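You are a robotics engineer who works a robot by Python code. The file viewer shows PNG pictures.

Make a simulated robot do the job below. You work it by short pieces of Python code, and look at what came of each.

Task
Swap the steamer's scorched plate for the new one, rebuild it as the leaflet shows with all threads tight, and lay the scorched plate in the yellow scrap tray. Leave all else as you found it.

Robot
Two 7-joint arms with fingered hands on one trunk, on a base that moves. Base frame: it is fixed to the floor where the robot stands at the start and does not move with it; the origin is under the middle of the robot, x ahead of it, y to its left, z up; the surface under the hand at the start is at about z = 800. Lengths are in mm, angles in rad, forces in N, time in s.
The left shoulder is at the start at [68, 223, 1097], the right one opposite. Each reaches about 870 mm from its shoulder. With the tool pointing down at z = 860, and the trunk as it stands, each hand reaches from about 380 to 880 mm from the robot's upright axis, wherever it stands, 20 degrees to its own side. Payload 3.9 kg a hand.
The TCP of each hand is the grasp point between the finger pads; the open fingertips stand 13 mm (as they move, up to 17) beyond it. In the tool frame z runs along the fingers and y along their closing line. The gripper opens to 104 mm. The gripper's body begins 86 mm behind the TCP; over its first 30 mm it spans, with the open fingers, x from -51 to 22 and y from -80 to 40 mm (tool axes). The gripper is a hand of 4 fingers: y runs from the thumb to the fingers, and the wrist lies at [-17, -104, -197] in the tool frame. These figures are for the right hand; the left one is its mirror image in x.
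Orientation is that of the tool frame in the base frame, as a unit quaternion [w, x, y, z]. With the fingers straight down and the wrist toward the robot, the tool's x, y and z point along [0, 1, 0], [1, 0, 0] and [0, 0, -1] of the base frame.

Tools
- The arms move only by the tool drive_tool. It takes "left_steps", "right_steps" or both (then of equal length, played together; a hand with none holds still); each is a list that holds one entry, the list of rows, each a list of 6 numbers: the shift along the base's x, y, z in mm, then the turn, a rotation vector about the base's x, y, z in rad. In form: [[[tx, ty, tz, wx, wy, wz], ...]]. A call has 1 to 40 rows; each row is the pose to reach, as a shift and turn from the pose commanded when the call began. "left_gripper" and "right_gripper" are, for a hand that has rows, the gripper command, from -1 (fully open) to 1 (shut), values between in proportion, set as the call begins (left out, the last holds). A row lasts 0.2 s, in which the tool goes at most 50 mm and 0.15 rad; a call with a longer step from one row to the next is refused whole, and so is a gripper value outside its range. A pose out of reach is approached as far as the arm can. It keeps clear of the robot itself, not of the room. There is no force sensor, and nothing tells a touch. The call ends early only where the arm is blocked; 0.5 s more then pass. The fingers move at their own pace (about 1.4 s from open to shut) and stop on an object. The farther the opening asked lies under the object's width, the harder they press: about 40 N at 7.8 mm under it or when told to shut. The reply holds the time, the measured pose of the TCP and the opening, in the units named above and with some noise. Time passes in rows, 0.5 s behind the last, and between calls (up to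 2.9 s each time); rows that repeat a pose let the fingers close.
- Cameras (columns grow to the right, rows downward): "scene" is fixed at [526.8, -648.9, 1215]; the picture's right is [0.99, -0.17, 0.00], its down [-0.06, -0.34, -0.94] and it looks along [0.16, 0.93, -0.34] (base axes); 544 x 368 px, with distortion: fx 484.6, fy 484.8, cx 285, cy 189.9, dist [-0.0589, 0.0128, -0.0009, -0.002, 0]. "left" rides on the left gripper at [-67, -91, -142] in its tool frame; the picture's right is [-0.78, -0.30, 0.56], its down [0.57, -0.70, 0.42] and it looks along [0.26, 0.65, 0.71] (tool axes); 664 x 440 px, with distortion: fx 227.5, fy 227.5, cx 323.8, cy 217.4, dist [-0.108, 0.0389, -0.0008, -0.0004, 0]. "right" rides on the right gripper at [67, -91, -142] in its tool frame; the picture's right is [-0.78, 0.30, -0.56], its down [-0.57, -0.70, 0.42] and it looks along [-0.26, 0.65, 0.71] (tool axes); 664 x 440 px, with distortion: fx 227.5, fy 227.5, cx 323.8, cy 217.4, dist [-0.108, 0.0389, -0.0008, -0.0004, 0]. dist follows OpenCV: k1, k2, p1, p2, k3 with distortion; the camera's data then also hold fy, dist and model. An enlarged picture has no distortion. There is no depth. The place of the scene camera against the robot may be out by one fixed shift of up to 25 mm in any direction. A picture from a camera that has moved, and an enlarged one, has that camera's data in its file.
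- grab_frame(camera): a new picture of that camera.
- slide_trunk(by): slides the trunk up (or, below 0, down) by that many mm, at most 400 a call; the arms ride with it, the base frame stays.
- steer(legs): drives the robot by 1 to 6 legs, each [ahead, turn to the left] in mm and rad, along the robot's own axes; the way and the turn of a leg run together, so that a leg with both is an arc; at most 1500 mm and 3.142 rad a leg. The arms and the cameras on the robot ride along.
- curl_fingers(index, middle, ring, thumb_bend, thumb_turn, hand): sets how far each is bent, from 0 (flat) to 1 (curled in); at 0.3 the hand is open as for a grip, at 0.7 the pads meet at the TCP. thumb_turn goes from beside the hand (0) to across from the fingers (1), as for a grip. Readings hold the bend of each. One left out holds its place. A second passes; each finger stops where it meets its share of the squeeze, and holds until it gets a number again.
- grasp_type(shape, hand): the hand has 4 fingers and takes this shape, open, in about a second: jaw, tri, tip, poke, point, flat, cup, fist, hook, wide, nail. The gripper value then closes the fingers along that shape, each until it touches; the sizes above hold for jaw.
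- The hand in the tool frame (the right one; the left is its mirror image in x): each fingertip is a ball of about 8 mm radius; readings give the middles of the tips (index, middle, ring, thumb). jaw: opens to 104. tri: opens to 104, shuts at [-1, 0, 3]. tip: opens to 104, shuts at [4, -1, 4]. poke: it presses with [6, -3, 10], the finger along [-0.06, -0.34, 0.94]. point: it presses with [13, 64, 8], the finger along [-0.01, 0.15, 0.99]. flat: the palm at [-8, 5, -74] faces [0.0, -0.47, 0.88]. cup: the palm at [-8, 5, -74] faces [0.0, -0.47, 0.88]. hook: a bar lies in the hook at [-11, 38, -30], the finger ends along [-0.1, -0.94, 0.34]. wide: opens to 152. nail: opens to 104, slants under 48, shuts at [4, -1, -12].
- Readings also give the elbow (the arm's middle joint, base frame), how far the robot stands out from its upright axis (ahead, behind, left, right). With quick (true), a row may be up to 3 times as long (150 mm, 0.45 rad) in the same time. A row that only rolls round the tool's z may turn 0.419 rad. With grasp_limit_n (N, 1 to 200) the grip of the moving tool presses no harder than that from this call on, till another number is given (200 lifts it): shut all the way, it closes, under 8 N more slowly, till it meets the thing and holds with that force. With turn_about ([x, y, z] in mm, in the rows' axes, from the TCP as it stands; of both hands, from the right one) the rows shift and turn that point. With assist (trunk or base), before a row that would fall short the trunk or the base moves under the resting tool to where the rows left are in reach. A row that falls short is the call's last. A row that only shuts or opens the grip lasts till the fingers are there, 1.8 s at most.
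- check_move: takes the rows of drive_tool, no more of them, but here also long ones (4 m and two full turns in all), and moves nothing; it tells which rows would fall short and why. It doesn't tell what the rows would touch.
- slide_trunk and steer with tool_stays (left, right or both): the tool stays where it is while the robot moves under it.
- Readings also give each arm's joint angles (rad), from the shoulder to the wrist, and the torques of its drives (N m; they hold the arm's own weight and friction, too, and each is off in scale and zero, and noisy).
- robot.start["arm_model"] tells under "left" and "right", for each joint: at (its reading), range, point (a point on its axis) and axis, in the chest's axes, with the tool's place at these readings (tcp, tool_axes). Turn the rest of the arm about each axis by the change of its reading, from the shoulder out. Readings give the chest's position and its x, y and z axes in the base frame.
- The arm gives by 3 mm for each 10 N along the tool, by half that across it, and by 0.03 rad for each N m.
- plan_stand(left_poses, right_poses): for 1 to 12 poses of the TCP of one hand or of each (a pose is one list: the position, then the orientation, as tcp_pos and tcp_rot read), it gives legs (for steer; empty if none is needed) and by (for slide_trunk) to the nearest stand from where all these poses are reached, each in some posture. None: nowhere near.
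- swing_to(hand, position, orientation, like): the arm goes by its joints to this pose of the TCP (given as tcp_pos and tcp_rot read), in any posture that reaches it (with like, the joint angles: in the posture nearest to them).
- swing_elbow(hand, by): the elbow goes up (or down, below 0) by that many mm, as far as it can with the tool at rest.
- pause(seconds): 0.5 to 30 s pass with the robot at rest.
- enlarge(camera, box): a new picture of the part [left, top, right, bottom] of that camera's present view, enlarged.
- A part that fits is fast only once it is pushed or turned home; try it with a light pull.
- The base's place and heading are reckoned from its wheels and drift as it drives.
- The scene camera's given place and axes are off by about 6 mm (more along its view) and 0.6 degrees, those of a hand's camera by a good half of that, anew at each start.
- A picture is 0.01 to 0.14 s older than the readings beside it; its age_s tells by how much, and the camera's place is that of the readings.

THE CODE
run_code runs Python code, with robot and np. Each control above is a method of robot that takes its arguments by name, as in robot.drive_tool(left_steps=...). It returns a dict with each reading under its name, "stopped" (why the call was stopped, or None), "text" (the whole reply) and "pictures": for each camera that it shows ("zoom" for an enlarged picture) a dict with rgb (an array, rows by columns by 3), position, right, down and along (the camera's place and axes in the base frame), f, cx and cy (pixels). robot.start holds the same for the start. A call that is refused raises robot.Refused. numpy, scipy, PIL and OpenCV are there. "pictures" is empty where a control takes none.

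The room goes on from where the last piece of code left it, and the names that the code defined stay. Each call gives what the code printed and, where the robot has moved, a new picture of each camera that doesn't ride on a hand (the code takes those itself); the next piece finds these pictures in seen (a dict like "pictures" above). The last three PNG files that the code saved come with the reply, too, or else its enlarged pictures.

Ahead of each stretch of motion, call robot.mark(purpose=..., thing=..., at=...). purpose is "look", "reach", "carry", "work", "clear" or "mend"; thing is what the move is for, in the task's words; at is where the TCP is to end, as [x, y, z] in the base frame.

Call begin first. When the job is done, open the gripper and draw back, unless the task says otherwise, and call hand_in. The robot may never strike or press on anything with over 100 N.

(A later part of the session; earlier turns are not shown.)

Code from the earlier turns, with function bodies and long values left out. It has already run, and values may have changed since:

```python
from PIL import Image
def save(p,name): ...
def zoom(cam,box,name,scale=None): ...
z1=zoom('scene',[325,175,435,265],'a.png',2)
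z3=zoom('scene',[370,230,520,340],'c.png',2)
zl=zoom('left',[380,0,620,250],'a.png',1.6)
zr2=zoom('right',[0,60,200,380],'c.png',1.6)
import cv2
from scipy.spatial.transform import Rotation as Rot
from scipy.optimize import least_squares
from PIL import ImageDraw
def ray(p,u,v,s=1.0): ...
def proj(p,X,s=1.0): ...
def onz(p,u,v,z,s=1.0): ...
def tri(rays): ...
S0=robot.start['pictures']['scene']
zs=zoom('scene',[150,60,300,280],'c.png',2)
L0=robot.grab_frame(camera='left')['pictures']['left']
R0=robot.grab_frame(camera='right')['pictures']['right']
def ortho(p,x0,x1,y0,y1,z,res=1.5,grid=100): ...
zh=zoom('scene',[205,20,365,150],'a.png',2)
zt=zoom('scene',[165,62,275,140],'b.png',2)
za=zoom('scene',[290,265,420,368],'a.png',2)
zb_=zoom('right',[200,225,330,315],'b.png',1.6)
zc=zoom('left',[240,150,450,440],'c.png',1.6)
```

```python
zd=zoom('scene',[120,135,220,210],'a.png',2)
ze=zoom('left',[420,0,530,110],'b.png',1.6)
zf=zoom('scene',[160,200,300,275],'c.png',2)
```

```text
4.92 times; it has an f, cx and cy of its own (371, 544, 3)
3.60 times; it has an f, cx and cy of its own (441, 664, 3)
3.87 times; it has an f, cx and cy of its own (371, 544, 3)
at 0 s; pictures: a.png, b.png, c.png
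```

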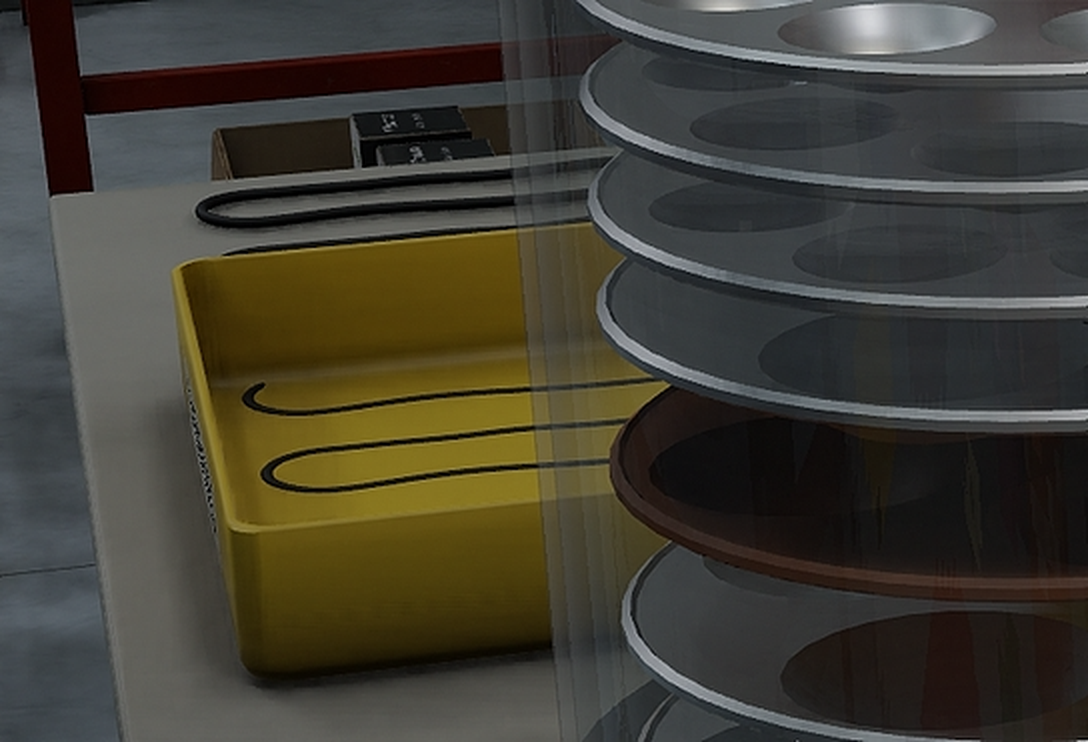

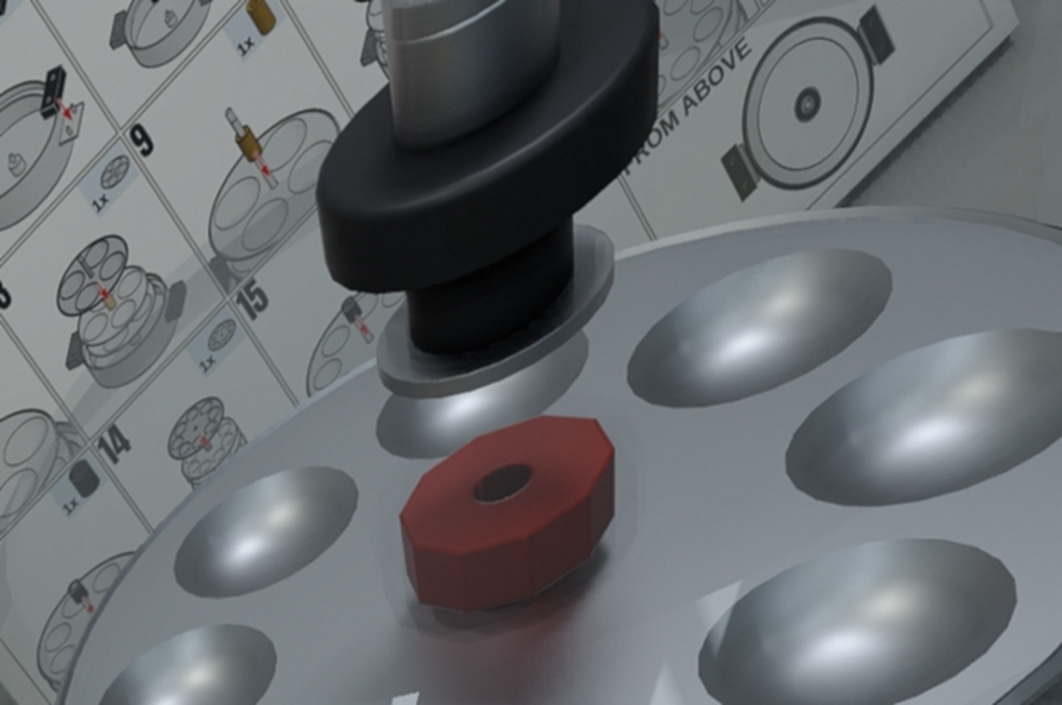

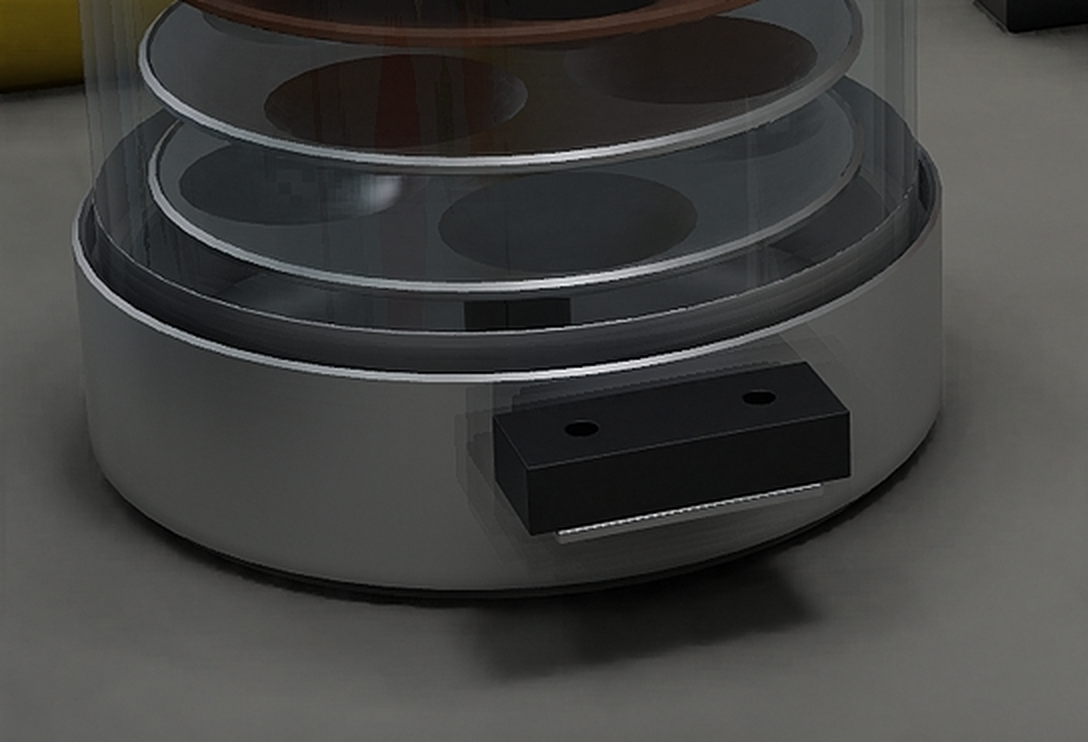

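```python
CAL={'scene':np.zeros(6),'left':np.zeros(6),'right':np.zeros(6)}
def fix(p,cam,cal=None):
    c=(CAL if cal is None else cal)[cam]
    M=np.stack([p['right'],p['down'],p['along']],1).astype(float)
    U,_,Vt=np.linalg.svd(M); M=U@Vt
    q=dict(p); q['position']=np.array(p['position'])+M@c[:3]
    M2=M@Rot.from_rotvec(c[3:]).as_matrix()
    q['right'],q['down'],q['along']=M2[:,0],M2[:,1],M2[:,2]
    return q
def lite(p): return {k:v for k,v in p.items() if k!='rgb'}
OBS={}
def ob(name,cam,p,u,v,s,sig=1.5): OBS.setdefault(name,[]).append((cam,lite(p),u,v,s,sig))
for i,(a,b) in enumerate([((386,122),(269,141)),((444,197),(397,202)),((686,381),(698,269)),((710,480),(783,350)),((744,594),(875,433)),((917,685),(980,419))]):
    ob('plug%d'%i,'scene',za,*a,2,3); ob('plug%d'%i,'right',zb_,*b,1.6,3)
for i,(a,b) in enumerate([((581,428),(566,522)),((759,398),(611,453)),((527,467),(578,560)),((849,411),(652,435)),((806,362),(603,421))]):
    ob('h%d'%i,'scene',zf,*a,2,3); ob('h%d'%i,'right',zr2,*b,1.6,2)
ob('nut','scene',zt,557,552,2,2); ob('nut','left',ze,501,482,1.6,2)
ob('fa','scene',z3,553,485,2,2); ob('fa','right',zb_,944,22,1.6,2); ob('fa','left',ze,807,103,1.6,2)
ob('t1','scene',zd,235,528,2,6); ob('t1','left',zc,720,470,1.6,3)
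ob('t2','scene',zd,177,270,2,6); ob('t2','left',zc,445,672,1.6,3)
ob('ledge','scene',zs,921,390,2,3); ob('ledge','right',zr2,577,57,1.6,3); ob('ledge','left',zl,168,347,1.6,4)
ob('siren','scene',zs,898,347,2,2); ob('siren','left',zl,134,370,1.6,2)
ob('abox','scene',zs,765,450,2,3); ob('abox','left',zc,526,127,1.6,2)
ob('lf','scene',z1,105,451,2,3); ob('lf','right',zr2,623,226,1.6,2)
ob('washer','scene',zt,551,386,2,4); ob('washer','left',ze,496,302,1.6,6)
def TR(r,h): 
    q=r[h+'_tcp_rot']; return np.array(r[h+'_tcp_pos'],float),Rot.from_quat([q[1],q[2],q[3],q[0]]).as_matrix()
PRI={}
P,M=TR(robot.start,'right'); PRI['rthumb']=(P+M@np.array(robot.start['right_fingertips'][3]),1.5); ob('rthumb','scene',zh,279,668,2,6)
def bundle(verbose=True):
    names=list(OBS); X0=[]
    for n in names:
        X0.append(PRI[n][0] if n in PRI else tri([ray(fix(p,c),u,v,s) for c,p,u,v,s,_ in OBS[n]])[0])
    cams=['scene','left','right']
    sg={'scene':np.array([12,12,12,.008,.008,.008]),'left':np.array([2,2,2.5,.005,.005,.005]),'right':np.array([2,2,2.5,.005,.005,.005])}
    def f(x):
        cal={c:x[6*i:6*i+6]*sg[c] for i,c in enumerate(cams)}; X=x[18:].reshape(-1,3); r=[x[:18]]
        for n,Xi in zip(names,X):
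            for c,p,u,v,s,sig in OBS[n]: r.append((proj(fix(p,c,cal),Xi,s)[0]-[u,v])/sig)
            if n in PRI: r.append((Xi-PRI[n][0])/PRI[n][1])
        return np.concatenate(r)
    x0=np.concatenate([CAL[c]/sg[c] for c in cams]+X0)
    res=least_squares(f,x0,loss='soft_l1',f_scale=2)
    for i,c in enumerate(cams): CAL[c]=res.x[6*i:6*i+6]*sg[c]
    PT=dict(zip(names,res.x[18:].reshape(-1,3)))
    if verbose:
        for c in cams: print(c,CAL[c][:3],np.degrees(CAL[c][3:]).round(2).tolist())
        for n in names: print(n,PT[n],[(c[0],(proj(fix(p,c),PT[n],s)[0]-[u,v]).round(1).tolist()) for c,p,u,v,s,_ in OBS[n]])
    return PT
PT=bundle()
```

```text
scene [-19.3   3.5  -4.9] [0.08, 0.38, 0.16]
left [-0.5 -0.9 -1.5] [0.05, 0.08, -0.19]
right [-0.4 -0.9  1.7] [0.2, -0.01, -0.14]
plug0 [709.9  19.1 799.6] [('s', [-0.2, 0.1]), ('r', [0.1, -0.2])]
plug1 [713.8 -14.4 799.6] [('s', [-0.4, 0.2]), ('r', [0.2, -0.4])]
plug2 [742.2 -91.6 800.4] [('s', [-0.1, 0.1]), ('r', [0.1, -0.1])]
plug3 [ 735.4 -123.5  800.3] [('s', [0.2, -0.1]), ('r', [-0.1, 0.2])]
plug4 [ 728.9 -157.9  800.8] [('s', [-0.0, 0.0]), ('r', [0.0, -0.1])]
plug5 [ 750.1 -187.3  800.9] [('s', [-0.2, 0.1]), ('r', [0.2, -0.3])]
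h0 [554.7  85.2 849.2] [('s', [-0.2, 0.0]), ('r', [0.1, -0.2])]
h1 [594.6  94.3 848.5] [('s', [-0.5, 0.1]), ('r', [0.3, -0.5])]
h2 [541.8  67.2 850. ] [('s', [-0.4, 0.0]), ('r', [0.1, -0.3])]
h3 [613.4  84.6 848.4] [('s', [0.3, -0.1]), ('r', [-0.2, 0.3])]
h4 [607.5 110.4 848.6] [('s', [0.1, -0.0]), ('r', [-0.1, 0.1])]
nut [ 547.9  212.1 1036.1] [('s', [-0.1, 0.1]), ('l', [-0.1, -0.1])]
fa [ 838.1 -117.5  831.1] [('s', [0.1, 0.0]), ('r', [-0.2, -0.0]), ('l', [0.0, -0.1])]
t1 [362.3 441.1 837. ] [('s', [-0.4, 0.1]), ('l', [-0.1, -0.2])]
t2 [323.6 679.3 832. ] [('s', [2.2, -0.5]), ('l', [0.7, 0.9])]
ledge [789.8 283.3 896.1] [('s', [2.6, -2.9]), ('r', [-1.1, 1.4]), ('l', [3.9, 3.8])]
siren [782.2 318.7 911.9] [('s', [-0.4, 0.5]), ('l', [-0.6, -0.6])]
abox [721.9 454.6 796.1] [('s', [-0.0, 0.0]), ('l', [-0.0, -0.0])]
lf [753.5 223.3 798.1] [('s', [0.4, -0.2]), ('r', [-0.4, 0.5])]
washer [ 548.   211.  1067.5] [('s', [-0.5, 0.6]), ('l', [-1.1, -1.1])]
rthumb [ 556.5  -50.3 1067.7] [('s', [1.8, -1.4])]
at 0 s; pictures: none, as the robot has not moved
```

```python
AX=np.array([548.,211.5])
def circ(c,r,n=90,R=None):
    t=np.linspace(0,2*np.pi,n+1); P=np.stack([r*np.cos(t),r*np.sin(t),0*t],1)
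    if R is not None: P=P@R.T
    return P+np.array(c)
def overlay(p,cam,curves,name,s=2,pts=None,col=(0,255,0)):
    im=Image.fromarray(p['rgb']); im=im.resize((int(im.width*s),int(im.height*s)),Image.LANCZOS); d=ImageDraw.Draw(im); q=fix(p,cam)
    for C in curves:
        for u,v in proj(q,C,s): d.point((u,v),fill=col); d.point((u+1,v),fill=col)
    for X in (pts if pts is not None else []):
        u,v=proj(q,X,s)[0]; d.line([(u-6,v),(u+6,v)],fill=(255,0,255)); d.line([(u,v-6),(u,v+6)],fill=(255,0,255))
    im.save(name)
def onax(p,cam,u,v,s,ax=None):
    # point on the vertical plane through the axis that faces the camera: (lateral offset, z)
    ax=AX if ax is None else ax
    o,d=ray(fix(p,cam),u,v,s); n=np.append(ax-o[:2],0); n/=np.linalg.norm(n)
    X=o+d*((np.append(ax,0)-o)@n)/(d@n); return np.array([np.cross(n,X-np.append(ax,0))[2]*-1,X[2]])
def oncyl(p,cam,u,v,s,r,ax=None):
    ax=AX if ax is None else ax
    o,d=ray(fix(p,cam),u,v,s); a=d[:2]@d[:2]; b=2*(o[:2]-ax)@d[:2]; c=(o[:2]-ax)@(o[:2]-ax)-r*r
    t=(-b-np.sqrt(b*b-4*a*c))/(2*a); return o+t*d
for n,uv in dict(whistle_top=(540,92),whL=(484,170),whR=(596,170),headTL=(428,222),headTR=(659,217),headBL=(430,288),headBR=(661,281),neckTL=(488,308),neckTR=(608,305),neckB=(490,378),washL=(464,388),washR=(638,384),nutTL=(477,553),nutTR=(641,549),nutBL=(479,625),bossL=(516,652),bossR=(610,651),holeL=(535,552),holeR=(581,552),p7L=(96,678),p7R=(1021,658),lidL=(15,530),lidtopL=(112,410)).items(): print(n,onax(zt,'scene',*uv,2))
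for n,uv in dict(potL=(73,245),potR=(942,190),lidL=(92,205),lidR=(918,160),p1L=(147,178),p1R=(864,145),p2L=(139,62),rodL=(464,315),rodR=(570,315)).items(): print(n,onax(zf,'scene',*uv,2))
print('pot rim',oncyl(zf,'scene',510,377,2,100),'pot bottom',oncyl(zf,'scene',510,599,2,96))
zb=zoom('scene',[165,150,290,240],'c.png',2)
for v in [(25,42),(121,139),(218,236),(358,378),(492,513),(626,646)]: print([oncyl(zb,'scene',510,v[0],2,82.5)[2].round(1),oncyl(zb,'scene',510,v[1],2,85)[2].round(1)])
print(oncyl(zd,'scene',1040,66,2,82.5),oncyl(zd,'scene',1040,86,2,85))
```

```text
whistle_top [   0.6 1121.3]
whL [ -10.2 1107.4]
whR [  10.2 1107.1]
headTL [ -20.9 1098.2]
headTR [  21.4 1098.3]
headBL [ -21.2 1086.2]
headBR [  21.3 1086.6]
neckTL [ -10.8 1082.3]
neckTR [  11.4 1082.4]
neckB [ -11.  1069.3]
washL [ -15.9 1067.6]
washR [  16.3 1067.6]
nutTL [ -15.1 1036.4]
nutTR [  15.7 1036.4]
nutBL [ -15.4 1022.6]
bossL [  -8.7 1017.2]
bossR [   9.  1016.9]
holeL [  -4.3 1036.3]
holeR [   4.4 1036.1]
p7L [ -87.3 1014.6]
p7R [  87.9 1013.1]
lidL [ -99.9 1043.1]
lidtopL [ -80.5 1065. ]
potL [-106.7  844.7]
potR [107.4 847.3]
lidL [-101.4  855.1]
lidR [101.4 855.8]
p1L [-87.7 861.4]
p1R [ 87.9 860.6]
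p2L [-87.4 891.6]
rodL [-13.  820.2]
rodR [ 13.3 818.6]
pot rim [541.2 111.7 850. ] pot bottom [539.  115.9 792.2]
4.12 times; it has an f, cx and cy of its own (371, 544, 3)
[np.float64(997.7), np.float64(994.8)]
[np.float64(977.5), np.float64(974.5)]
[np.float64(956.9), np.float64(953.8)]
[np.float64(926.4), np.float64(922.9)]
[np.float64(896.5), np.float64(892.8)]
[np.float64(865.9), np.float64(862.4)]
[ 540.5  129.3 1017.4] [ 540.2  126.9 1014.6]
at 0 s; pictures: c.png
```

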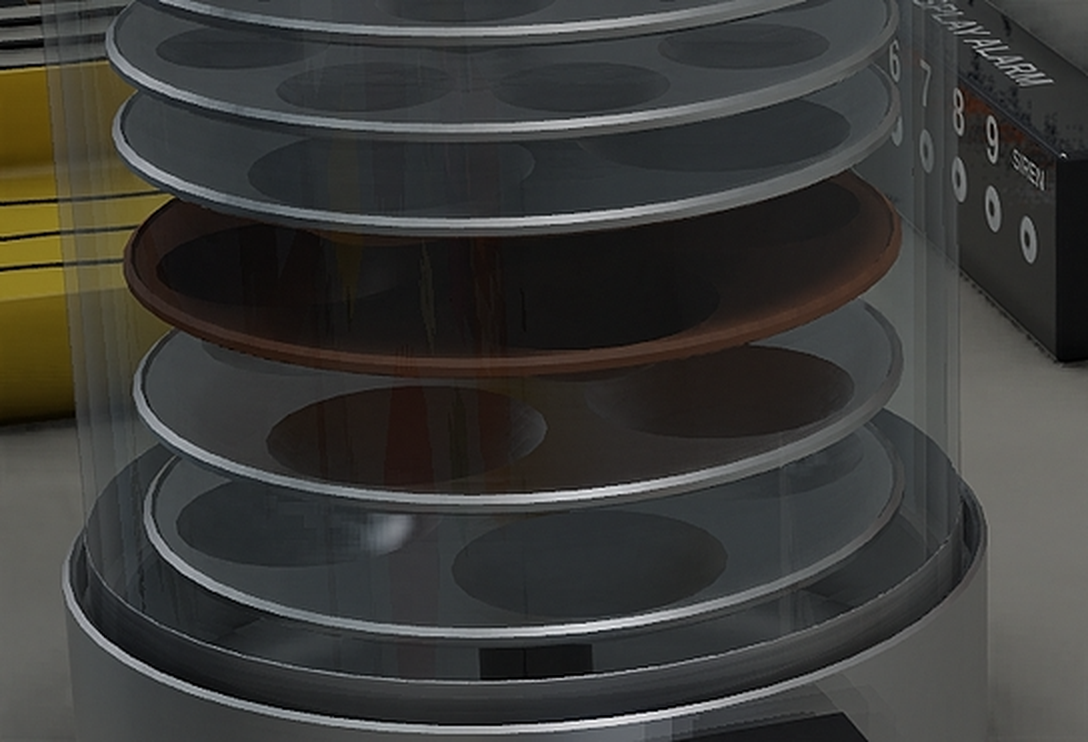

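```python
ZT=794.5
ortho(fix(zc,'left'),220,800,300,1050,ZT,res=0.8,grid=50).save('a.png')
zr3=zoom('right',[300,250,560,440],'c.png',1.6)
ortho(fix(R0,'right'),400,1000,-1050,100,ZT,res=1.1,grid=50).save('b.png')
print('edge',[onz(fix(zc,'left'),*uv,ZT,1.6) for uv in [(516,704),(800,497),(1061,306),(222,380),(252,704)]])
print('edge scene',[onz(fix(S0,'scene'),*uv,ZT) for uv in [(149,367),(133,250)]], onz(fix(zd,'scene'),50,197,ZT,2),onz(fix(zd,'scene'),123,740,ZT,2))
print('tray',[onz(fix(zc,'left'),*uv,835,1.6) for uv in [(720,470),(445,672),(547,241),(366,415)]])
AM=robot.start['arm_model']
def fk(h,q,chest=None,full=False):
    m=AM[h]; R=np.eye(3); t=np.zeros(3); pts=[]; axs=[]
    for i in range(7):
        a=R@np.array(m['axis'][i]); a/=np.linalg.norm(a); p=R@np.array(m['point'][i])+t; pts.append(p); axs.append(a)
        Ri=Rot.from_rotvec(a*(q[i]-m['at'][i])).as_matrix(); R=Ri@R; t=Ri@(t-p)+p
    c=np.array([0,0,1097.]) if chest is None else np.array(chest)
    P=R@np.array(m['tcp'])+t+c; M=R@np.array(m['tool_axes']).T
    if full: return P,M,np.array(pts)+c,np.array(axs)
    return P,M
def ik(h,P,M,q0,chest=None,it=60,center=0.02):
    q=np.array(q0,float); rg=np.array(AM[h]['range']); mid=rg.mean(1); half=(rg[:,1]-rg[:,0])/2
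    for k in range(it):
        p,m,pts,axs=fk(h,q,chest,True)
        e=np.concatenate([(P-p)/300,Rot.from_matrix(M@m.T).as_rotvec()])
        J=np.concatenate([np.cross(axs,p-pts).T/300,axs.T])
        Ji=J.T@np.linalg.inv(J@J.T+1e-3*np.eye(6)); u=(q-mid)/half
        dq=Ji@e+(np.eye(7)-Ji@J)@(-center*(u+8*u**7))*(k<it-10)
        n=np.abs(dq).max(); 
        if n>0.3: dq*=0.3/n
        q=np.clip(q+dq,rg[:,0]+0.02,rg[:,1]-0.02)
        if center==0 and np.linalg.norm(e)<1e-4: break
    p,m=fk(h,q,chest); return q,np.linalg.norm(P-p),np.linalg.norm(Rot.from_matrix(M@m.T).as_rotvec())
def Rz(d): return Rot.from_euler('z',d,degrees=True).as_matrix()
def Ry(d): return Rot.from_euler('y',d,degrees=True).as_matrix()
def Rx(d): return Rot.from_euler('x',d,degrees=True).as_matrix()
DOWN=np.array([[0,1,0],[1,0,0],[0,0,-1.]]).T
UP=np.array([[0,-1,0],[0,0,-1],[1,0,0.]]).T   # level hand, thumb on top
def PM(yaw,pitch=0,roll=0): return Rz(yaw)@Ry(-pitch)@Rx(roll)@UP
np.set_printoptions(precision=2,suppress=True)
qL=robot.start['left_joint angles']; qR=robot.start['right_joint angles']
print(fk('left',qL)[0],fk('right',qR)[0])
```

```text
2.11 times; it has an f, cx and cy of its own (441, 664, 3)
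edge [array([293.9, 654.6, 794.5]), array([336. , 413.3, 794.5]), array([368.2, 230.2, 794.5]), array([679.1, 985.8, 794.5]), array([352.5, 930.5, 794.5])]
edge scene [array([ 425.7, -133. ,  794.5]), array([370.2, 208. , 794.5])] [255.5 902.1 794.5] [335.3 418.9 794.5]
tray [array([362.3, 441.5, 835. ]), array([324.2, 677.3, 835. ]), array([562.3, 478.6, 835. ]), array([512.2, 712.3, 835. ])]
[ 425.32  431.34 1083.73] [ 615.45  -49.65 1069.77]
at 0 s; pictures: a.png, c.png, b.png
```

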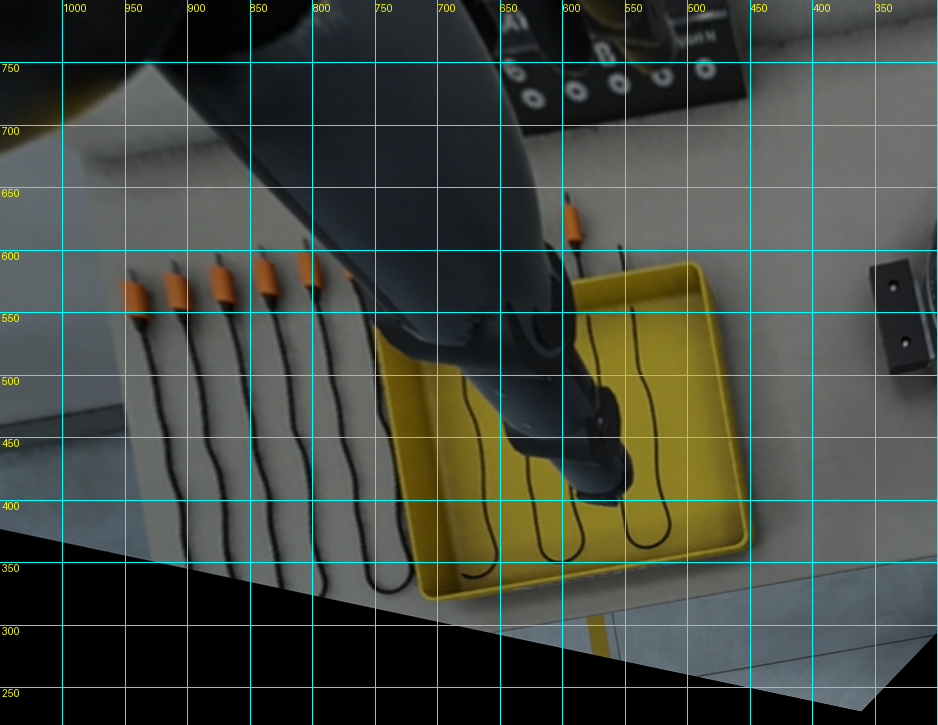

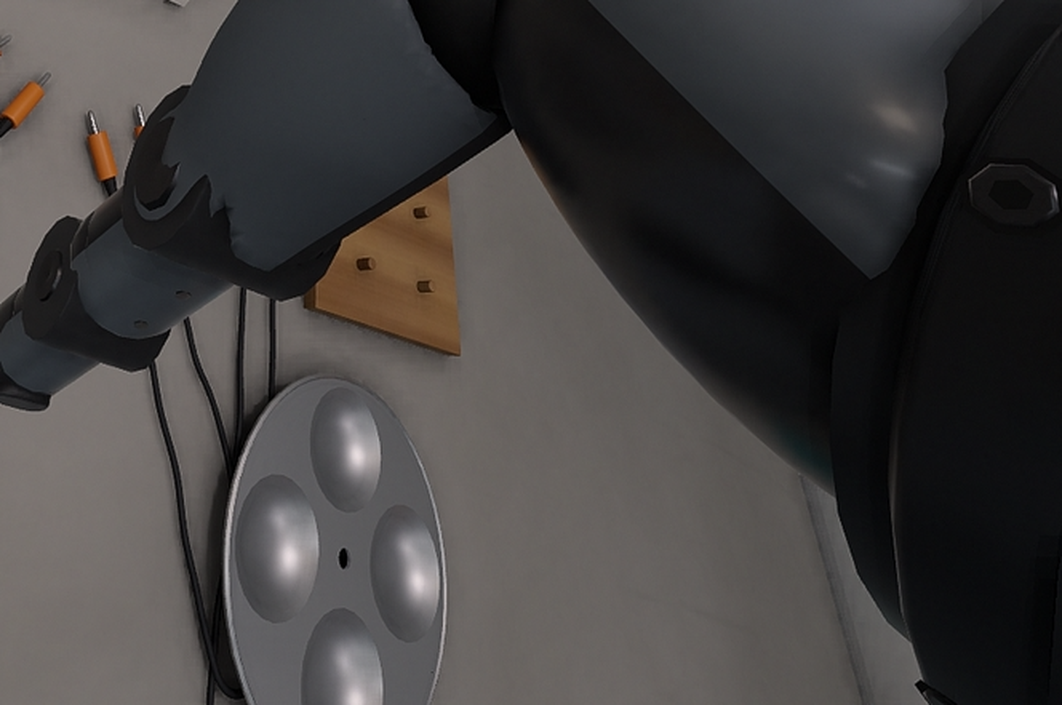

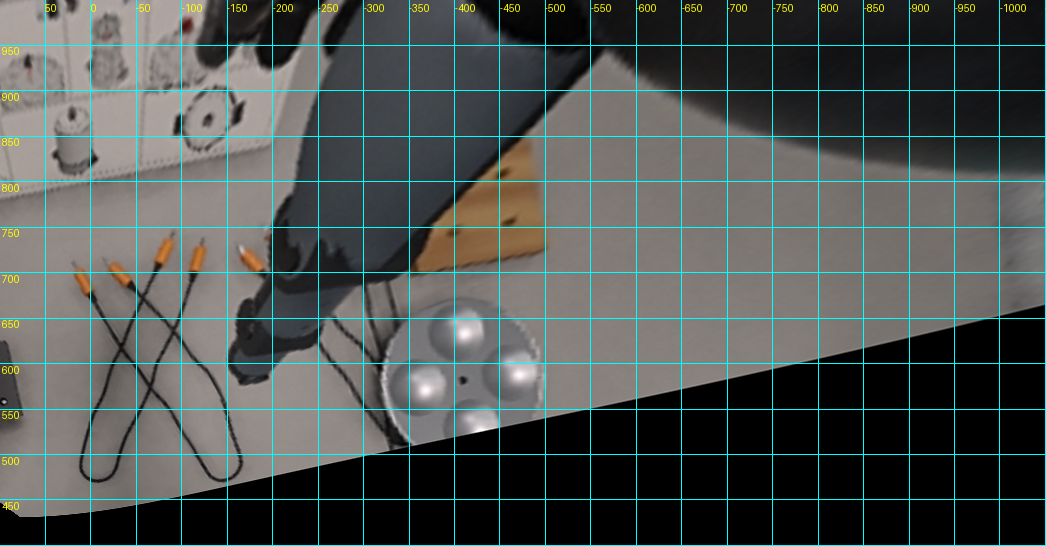

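```python
from scipy.spatial.transform import Slerp
CMD={h:TR(robot.start,h) for h in ('left','right')}
CMD['left']=(CMD['left'][0],DOWN.copy()); CMD['right']=(CMD['right'][0],DOWN.copy())
LAST={'r':robot.start}
def xedge(y): return 404.3-0.1655*y
def traj(start,wps,v=200,w=0.6,blend=0.5):
    # wps: list of (P,M) or (P,M,v)
    P0,M0=start; T=[0]; Ps=[np.array(P0,float)]; Ms=[M0]
    for wp in wps:
        P=np.array(wp[0],float); M=Ms[-1] if wp[1] is None else wp[1]; vv=wp[2] if len(wp)>2 else v
        d=max(np.linalg.norm(P-Ps[-1])/vv,np.linalg.norm(Rot.from_matrix(M@Ms[-1].T).as_rotvec())/w,0.02)
        T.append(T[-1]+d); Ps.append(P); Ms.append(M)
    n=max(1,int(np.ceil((T[-1]+blend)/0.2-1e-6))); T=np.array(T)*(n*0.2-blend)/T[-1]
    sl=Slerp(T,Rot.from_matrix(np.array(Ms))); Ps=np.array(Ps); out=[]
    for k in range(1,n+1):
        ts=np.clip(k*0.2-np.linspace(0,blend,11),0,T[-1])
        if k==n: out.append((Ps[-1],Ms[-1])); break
        out.append((np.array([np.interp(ts,T,Ps[:,i]).mean() for i in range(3)]),sl(ts).mean().as_matrix()))
    return out
def rows(h,poses):
    P0,M0=CMD[h]
    return [[float(x) for x in np.concatenate([P-P0,Rot.from_matrix(M@M0.T).as_rotvec()])] for P,M in poses]
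def status(r,hs=('left','right')):
    for h in hs:
        P,M=TR(r,h); e=Rot.from_matrix(M@CMD[h][1].T).as_rotvec()
        print(h,'P',P,'err',(P-CMD[h][0]).round(1),np.degrees(e).round(1),'open',r[h+'_opening'],'q',np.round(r[h+'_joint angles'],2).tolist(),'elbow',r[h+'_elbow'])
    print('t',r['clock'],'chest',r['chest position'],'stopped',r['stopped'])
def play(left=None,right=None,lg=None,rg=None,quiet=False,**kw):
    tr={h:list(t) for h,t in (('left',left),('right',right)) if t is not None}
    n=max(len(t) for t in tr.values())
    for t in tr.values(): t+= [t[-1]]*(n-len(t))
    nch=int(np.ceil(n/40)); per=int(np.ceil(n/nch))
    for i in range(0,n,per):
        a=dict(kw)
        for h,t in tr.items():
            a[h+'_steps']=[rows(h,t[i:i+per])]
            g=lg if h=='left' else rg
            if g is not None and i==0: a[h+'_gripper']=float(g)
        r=robot.drive_tool(**a); LAST['r']=r
        for h,t in tr.items(): CMD[h]=t[i:i+per][-1]
        bad=r['stopped'] or any(np.linalg.norm(TR(r,h)[0]-CMD[h][0])>12 for h in tr)
        if bad:
            print('!! short or stopped:',r['text'][:600]); status(r,tr); raise RuntimeError('stopped')
    if not quiet: status(r,tr)
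    return r
def go(h,wps,g=None,v=200,w=0.6,blend=0.5,**kw):
    t=traj(CMD[h],wps,v,w,blend)
    return play(**{h:t,h[0]+'g':g},**kw)
def hold(h,g,n=1,**kw): return play(**{h:[CMD[h]]*n,h[0]+'g':g},**kw)
def gval(op): return 1-2*op/104.
def chk(h,wps):
    r=robot.check_move(**{h+'_steps':[rows(h,wps)]}); print(r['text'])
def simq(h,poses,q0=None,show=4):
    q=np.array(LAST['r'][h+'_joint angles'] if q0 is None else q0); out=[]
    for i,(P,M) in enumerate(poses):
        q,e,a=ik(h,P,M,q,LAST['r']['chest position'],it=16,center=0.01); out.append(q)
        if show and (i%show==0 or i==len(poses)-1): print(i,P.round(0),q.round(2),'err %.1f %.2f'%(e,a),'elb',fk(h,q,LAST['r']['chest position'],True)[2][3].round(0))
    return out
LIDP=np.array([415.,818.])
A3=lambda z,dx=0,dy=0: np.array([AX[0]+dx,AX[1]+dy,z])
wl=[(A3(1150),DOWN),(A3(1088),DOWN),(A3(1200),DOWN),(A3(1305),DOWN),(np.array([500,450,1300.]),Rz(20)@DOWN),(np.array([*LIDP,1150.]),Rz(50)@DOWN),(np.array([*LIDP,1040.]),Rz(50)@DOWN)]
chk('left',wl)
_=simq('left',traj(CMD['left'],wl))
for i in range(4):
    r=robot.grab_frame(camera='scene'); print(r.get('left_tcp_pos'),r.get('left_tcp_rot'),r.get('right_tcp_pos'))
```

```text
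every row is in reach
left fingertips at the last pose, as now bent (base frame): [[463.0, 856.0, 1038.0], [446.0, 872.0, 1037.0], [428.0, 887.0, 1041.0], [378.0, 773.0, 1040.0]]
0 [ 429.  423. 1085.] [-0.14  1.33  0.81  2.24  1.47 -1.67  0.46] err 0.0 0.00 elb [  68.  509. 1049.]
4 [ 495.  305. 1121.] [ 0.08  1.95  0.43  2.17  1.74 -1.26  0.78] err 0.0 0.00 elb [  95.  486. 1219.]
8 [ 548.  212. 1117.] [-0.32  2.42  0.71  2.01  1.9  -0.97  0.92] err 0.0 0.00 elb [ 137.  402. 1314.]
12 [ 548.  212. 1235.] [-0.39  2.48  0.99  1.68  2.05 -1.26  0.74] err 0.0 0.00 elb [ 148.  386. 1323.]
16 [ 530.  300. 1303.] [-0.4   2.41  1.07  1.46  1.99 -1.5   0.64] err 0.0 0.00 elb [ 141.  401. 1314.]
20 [ 498.  455. 1294.] [-0.27  2.2   0.88  1.42  1.82 -1.59  0.57] err 0.0 0.00 elb [ 113.  445. 1279.]
24 [ 465.  601. 1239.] [-0.14  1.97  0.69  1.38  1.57 -1.59  0.49] err 0.0 0.00 elb [  96.  483. 1224.]
28 [ 432.  746. 1179.] [-0.17  1.99  0.43  1.04  1.61 -1.37  0.34] err 0.0 0.00 elb [ 100.  483. 1221.]
32 [ 415.  818. 1073.] [-0.5   2.    0.33  0.92  1.83 -1.05  0.31] err 0.0 0.00 elb [ 107.  486. 1211.]
34 [ 415.  818. 1040.] [-0.36  1.87  0.29  1.03  1.64 -1.06  0.38] err 0.0 0.00 elb [  92.  499. 1182.]
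None None None
None None None
None None None
None None None
at 0 s; pictures: scene
```

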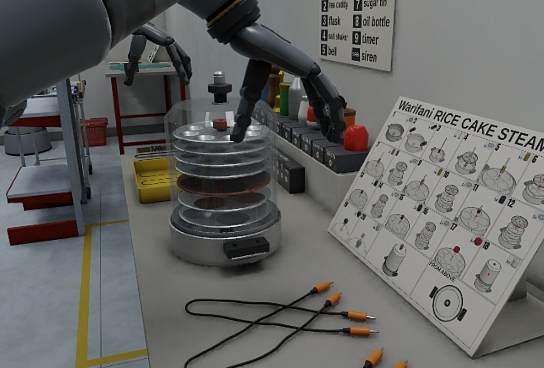

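```python
robot.mark(purpose='reach',thing='steamer lid knob',at=[548,211.5,1088])
r=robot.grasp_type(shape='tri',hand='left'); print(r['text'])
r=go('left',[(np.array([470,350,1150.]),DOWN),(A3(1150),DOWN),(A3(1135),DOWN)],g=gval(72),v=220)
print(r['left_fingertips'],r['left_bend'])
zt2=zoom('scene',[150,10,290,130],'a.png',2)
Lp=robot.grab_frame(camera='left')['pictures']['left']
overlay(Lp,'left',[circ(A3(1098),21.2),circ(A3(1121),6),circ(A3(1015),87.5)],'b.png',1.6)
```

```text
clock: 0.9
left_tcp_pos: [424.3, 430.8, 1082.8]
left_tcp_rot: [0.001, 0.708, 0.707, 0.001]
left_opening: 104.0
left_shape: tri
left_bend: [0.3, 0.3, 0.92, 0.3, 0.98]
left_fingertips: [[-10.8, 59.0, 3.6], [11.2, 60.6, 3.9], [30.0, -8.5, -48.5], [0.0, -59.9, 1.1]]
left_joint angles: [-0.12, 1.295, 0.812, 2.234, 1.454, -1.707, 0.433]
left_joint torques: [5.27, 11.98, 4.74, -0.13, -1.2, 0.39, -0.06]
left_elbow: [69.6, 508.3, 1037.4]
right_tcp_pos: [616.9, -50.1, 1069.2]
right_tcp_rot: [0.0, 0.708, 0.707, -0.001]
right_opening: 103.5
right_shape: jaw
right_bend: [0.3, 0.3, 0.3, 0.3, 0.98]
right_fingertips: [[11.7, 59.1, 2.7], [-10.8, 59.8, 4.0], [-34.8, 59.3, 0.5], [-0.2, -59.9, 1.2]]
right_joint angles: [1.559, 0.902, -0.967, 1.492, -1.946, 1.525, -2.262]
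right_joint torques: [16.94, 4.33, 9.4, -2.56, 0.14, -0.48, -0.01]
right_elbow: [344.4, -351.4, 1171.6]
trunk travel left (down, up): [-550.0, 390.0]
robot x, y, heading: [1.7, 1.2, 0.004]
stands out: [693.0, 235.0, 577.0, 425.0]
chest position: [-0.4, -0.4, 1097.5]
chest axes: [[1.0, 0.0, -0.0001], [0.0, 1.0, -0.0001], [0.0001, 0.0001, 1.0]]
left P [ 549.9  212.8 1135.4] err [1.9 1.3 0.4] [ 0.1 -0.1 -0.1] open 70.8 q [-0.31, 2.44, 0.74, 1.96, 1.95, -1.01, 0.88] elbow [134.9, 400.8, 1320.4]
t 3.3 chest [-0.3, -0.3, 1097.4] stopped None
[[-11.1, 43.7, 4.4], [11.2, 44.1, 4.3], [30.0, -7.8, -53.6], [-0.1, -44.6, 3.7]] [0.42, 0.42, 0.95, 0.43, 0.99]
3.05 times; it has an f, cx and cy of its own (371, 544, 3)
at 3 s; pictures: scene, a.png, b.png
```

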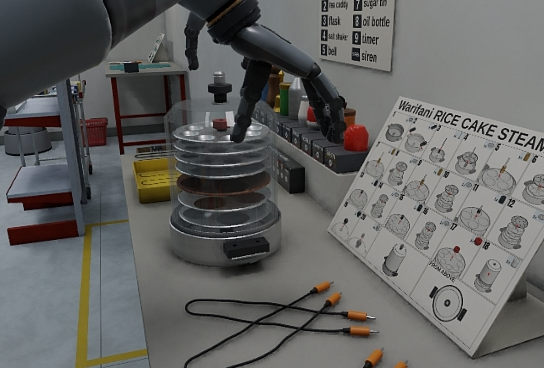

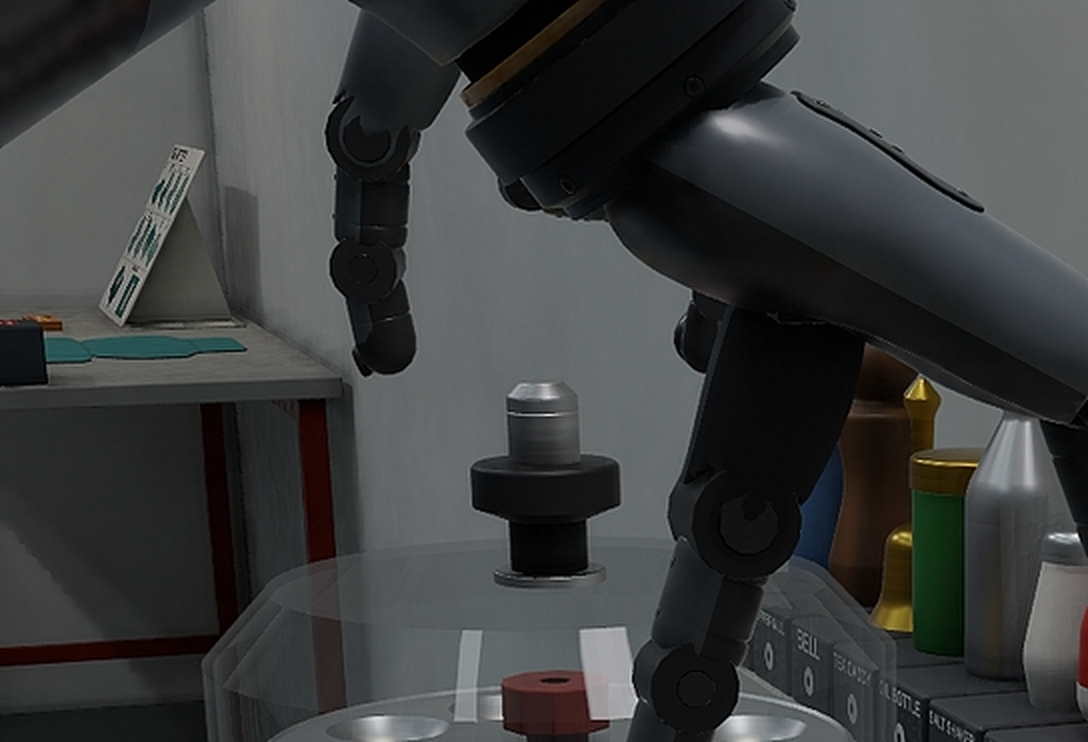

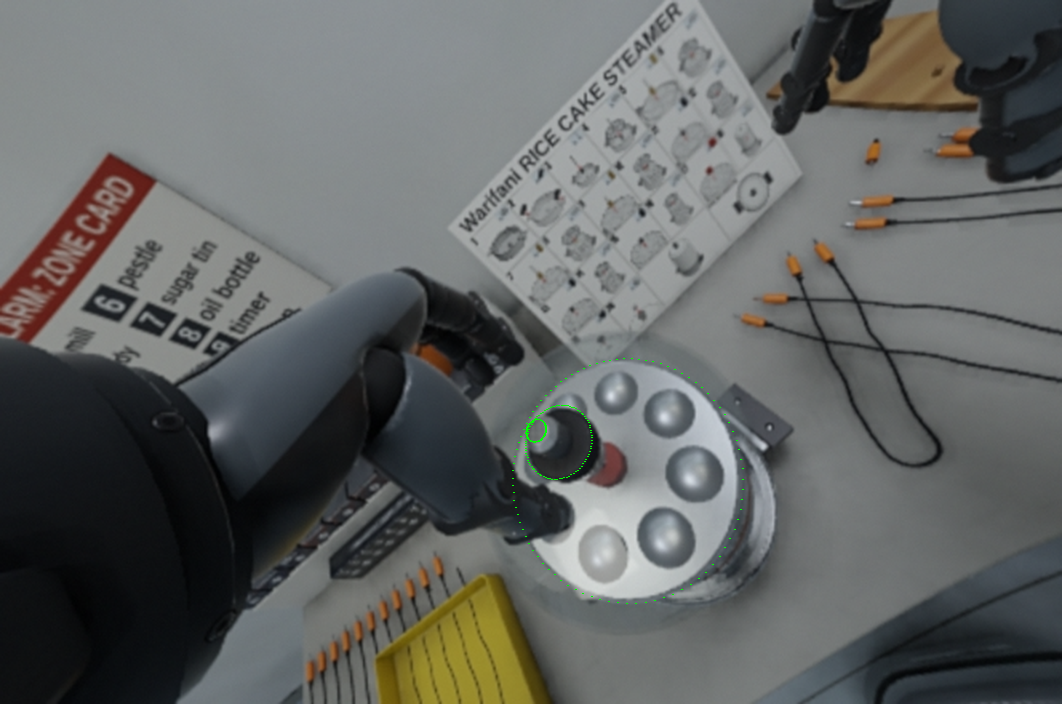

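```python
zk=zoom('left',[310,215,500,385],'a.png',1.6)
zp=zoom('left',[440,60,600,220],'b.png',1.6)
P,M=TR(LAST['r'],'left'); th=P+M@np.array(LAST['r']['left_fingertips'][3]); print(proj(fix(zt2,'scene'),th,2))
ortho(fix(zk,'left'),AX[0]-110,AX[0]+110,AX[1]-110,AX[1]+110,1015,res=0.3,grid=0).save('c.png')
```

```text
2.39 times; it has an f, cx and cy of its own (441, 664, 3)
2.55 times; it has an f, cx and cy of its own (441, 664, 3)
[[385.13 347.51]]
at 3 s; pictures: a.png, b.png, c.png
```

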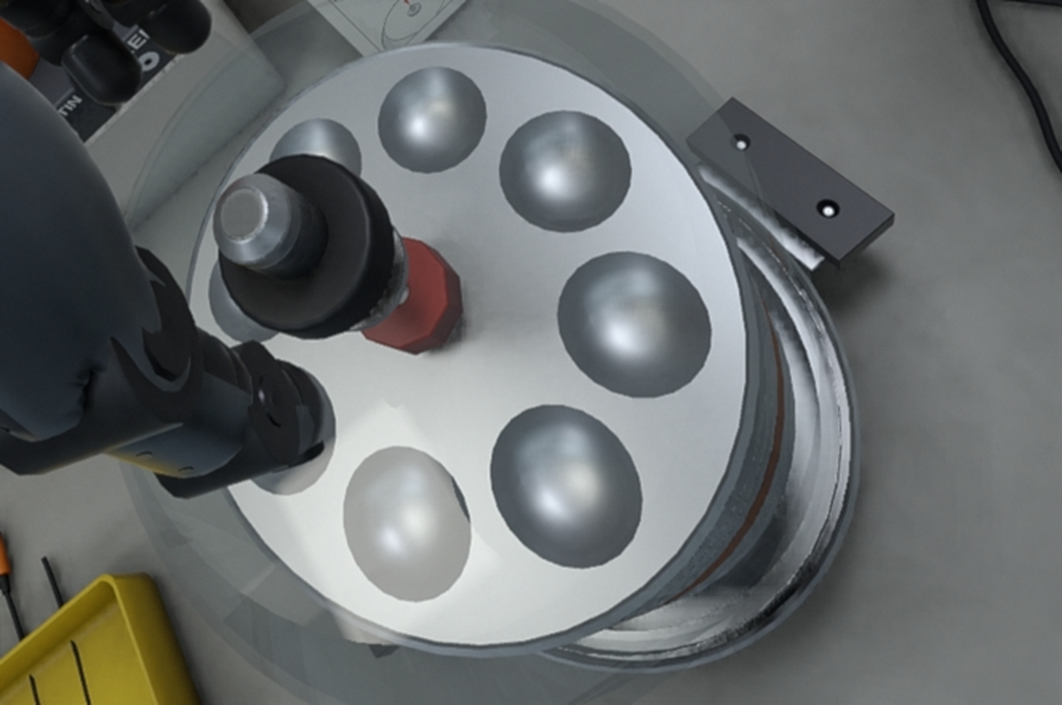

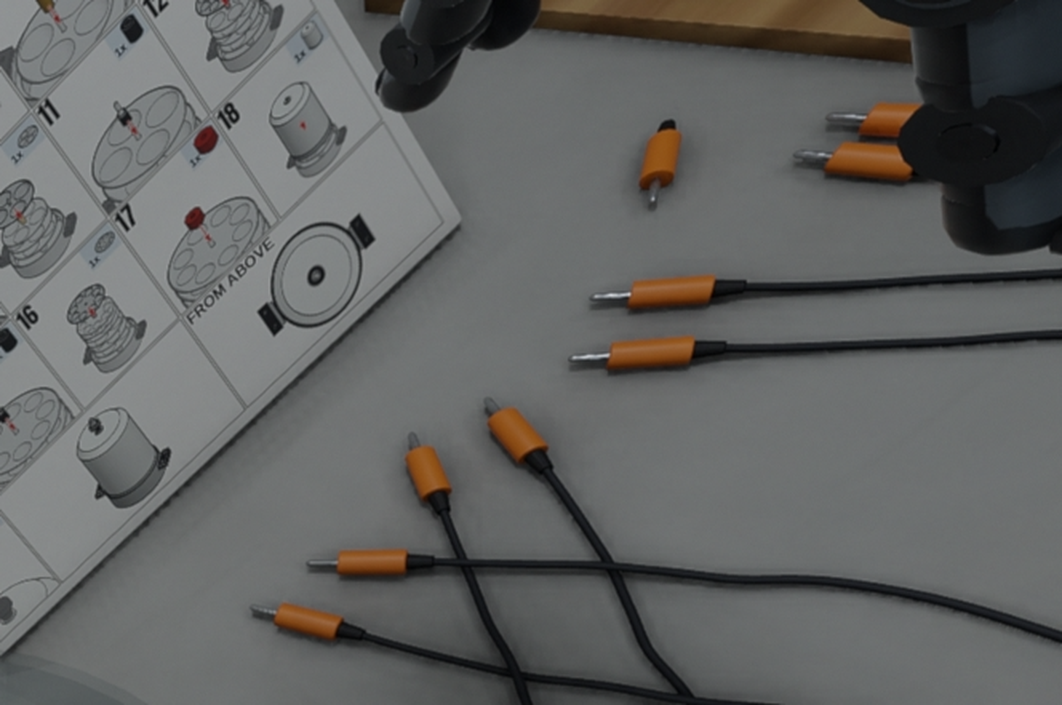

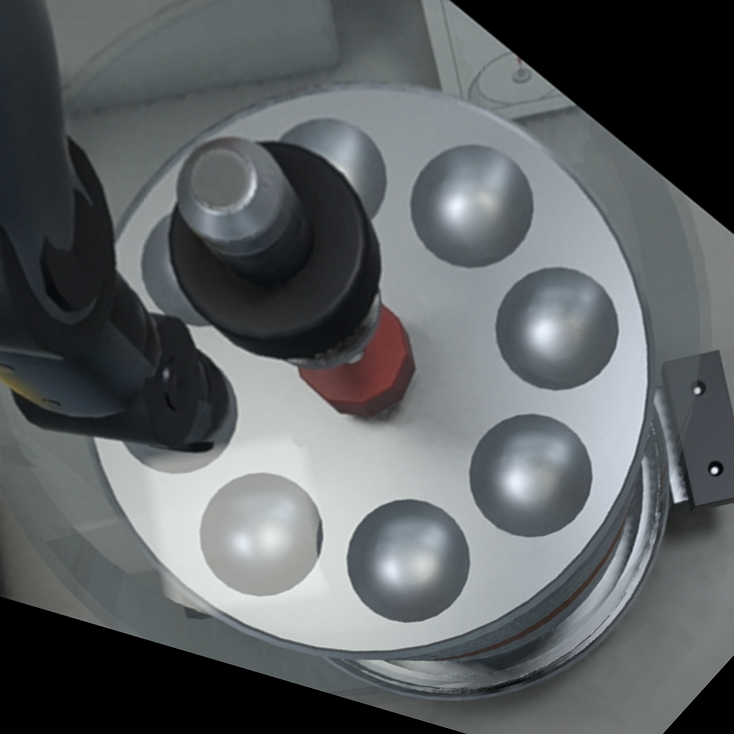

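```python
ob('h0','left',zk,828,208,1.6,2); ob('h1','left',zk,742,142,1.6,2); ob('h2','left',zk,894,214,1.6,2); ob('h3','left',zk,731,97,1.6,2)
ob('whistle','left',zk,243,213,1.6,2); ob('whistle','scene',zt,540,91,2,3)
for i,uv in enumerate([(254,610),(311,565),(413,436),(488,401),(573,359),(594,298)]): ob('plug%d'%i,'left',zp,*uv,1.6,3)
ob('fa','left',zp,317,275,1.6,2)
PRI['lthumb']=(th,1.0); ob('lthumb','scene',zt2,386,346,2,3)
PT=bundle()
robot.mark(purpose='reach',thing='steamer lid knob',at=[548,211.5,1089])
r=go('left',[(A3(1089,-1.5,-0.5),DOWN)],v=90)
r=hold('left',1,1)
print(r['left_fingertips'],r['left_bend'])
zt2=zoom('scene',[150,10,290,130],'a.png',2)
```

```text
scene [-21.68   4.81   6.7 ] [0.34, 0.41, 0.19]
left [-0.9  -1.84 -1.7 ] [0.24, 0.11, 0.04]
right [-0.86 -0.12  3.26] [0.11, -0.11, -0.06]
plug0 [705.89  19.04 805.18] [('s', [-1.0, 0.5]), ('r', [0.1, 0.4]), ('l', [-2.1, -2.3])]
plug1 [709.76 -13.98 805.05] [('s', [-1.2, 0.5]), ('r', [0.4, 0.3]), ('l', [-2.3, -2.0])]
plug2 [737.73 -89.6  805.4 ] [('s', [-0.4, 0.3]), ('r', [-0.3, -0.1]), ('l', [-0.4, -1.4])]
plug3 [ 731.01 -120.92  805.22] [('s', [0.0, 0.1]), ('r', [-0.6, 0.1]), ('l', [-0.1, -1.1])]
plug4 [ 724.62 -154.81  805.7 ] [('s', [-0.1, 0.1]), ('r', [-0.2, 0.1]), ('l', [-0.3, -0.7])]
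plug5 [ 745.46 -183.57  805.53] [('s', [-0.1, 0.1]), ('r', [-0.5, -0.5]), ('l', [0.5, -0.7])]
h0 [553.97  84.   854.06] [('s', [0.5, -0.3]), ('r', [0.4, -0.3]), ('l', [0.3, 0.9])]
h1 [592.83  92.03 853.88] [('s', [-0.9, -0.2]), ('r', [1.5, 0.4]), ('l', [-0.8, 0.5])]
h2 [541.41  67.25 854.15] [('s', [0.8, 0.2]), ('r', [-1.0, -1.4]), ('l', [1.1, 0.1])]
h3 [611.52  82.83 853.61] [('s', [0.8, -0.6]), ('r', [0.7, 0.7]), ('l', [-0.0, 1.0])]
h4 [605.68 108.77 853.59] [('s', [0.2, -0.0]), ('r', [-0.1, 0.2])]
nut [ 547.39  211.39 1037.36] [('s', [0.3, -0.3]), ('l', [0.3, 0.3])]
fa [ 831.84 -115.29  835.56] [('s', [0.2, -0.1]), ('r', [0.0, -0.0]), ('l', [0.5, 0.1]), ('l', [-0.5, 0.4])]
t1 [363.92 440.66 841.08] [('s', [-1.8, 0.4]), ('l', [-0.6, -0.8])]
t2 [326.25 676.17 837.26] [('s', [2.7, -0.6]), ('l', [0.9, 1.2])]
ledge [785.62 279.33 899.79] [('s', [3.4, -1.7]), ('r', [-1.9, 0.3]), ('l', [7.1, 2.5])]
siren [778.57 316.91 915.72] [('s', [-0.1, 0.2]), ('l', [-0.2, -0.2])]
abox [719.32 451.92 801.81] [('s', [0.1, -0.1]), ('l', [0.1, 0.1])]
lf [748.94 219.12 804.8 ] [('s', [0.2, -0.1]), ('r', [-0.2, 0.2])]
washer [ 547.57  210.   1068.46] [('s', [0.1, -0.1]), ('l', [0.2, 0.2])]
rthumb [ 555.85  -50.18 1067.84] [('s', [3.9, -1.0])]
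whistle [ 547.68  210.1  1121.3 ] [('l', [-0.5, -0.8]), ('s', [-1.6, 1.0])]
lthumb [ 505.46  212.78 1131.73] [('s', [-0.4, 0.2])]
left P [ 548.3  211.4 1087.8] err [ 1.8  0.4 -1.2] [ 0.   0.  -0.1] open 70.8 q [-0.39, 2.38, 0.74, 2.07, 1.8, -0.95, 0.99] elbow [141.7, 414.4, 1301.2]
t 4.8 chest [-0.4, -0.6, 1097.1] stopped None
left P [ 548.3  211.2 1090.3] err [1.8 0.2 1.3] [-0.1  0.4 -0.1] open 26.0 q [-0.39, 2.39, 0.74, 2.06, 1.81, -0.95, 0.98] elbow [144.1, 410.2, 1303.2]
t 7.5 chest [0.0, -0.3, 1097.0] stopped None
[[-8.8, 23.0, 3.7], [10.8, 16.6, 2.7], [29.9, -6.6, -61.7], [0.4, -24.4, 2.8]] [0.59, 0.63, 1.0, 0.6, 1.0]
3.05 times; it has an f, cx and cy of its own (371, 544, 3)
at 7 s; pictures: scene, a.png
```

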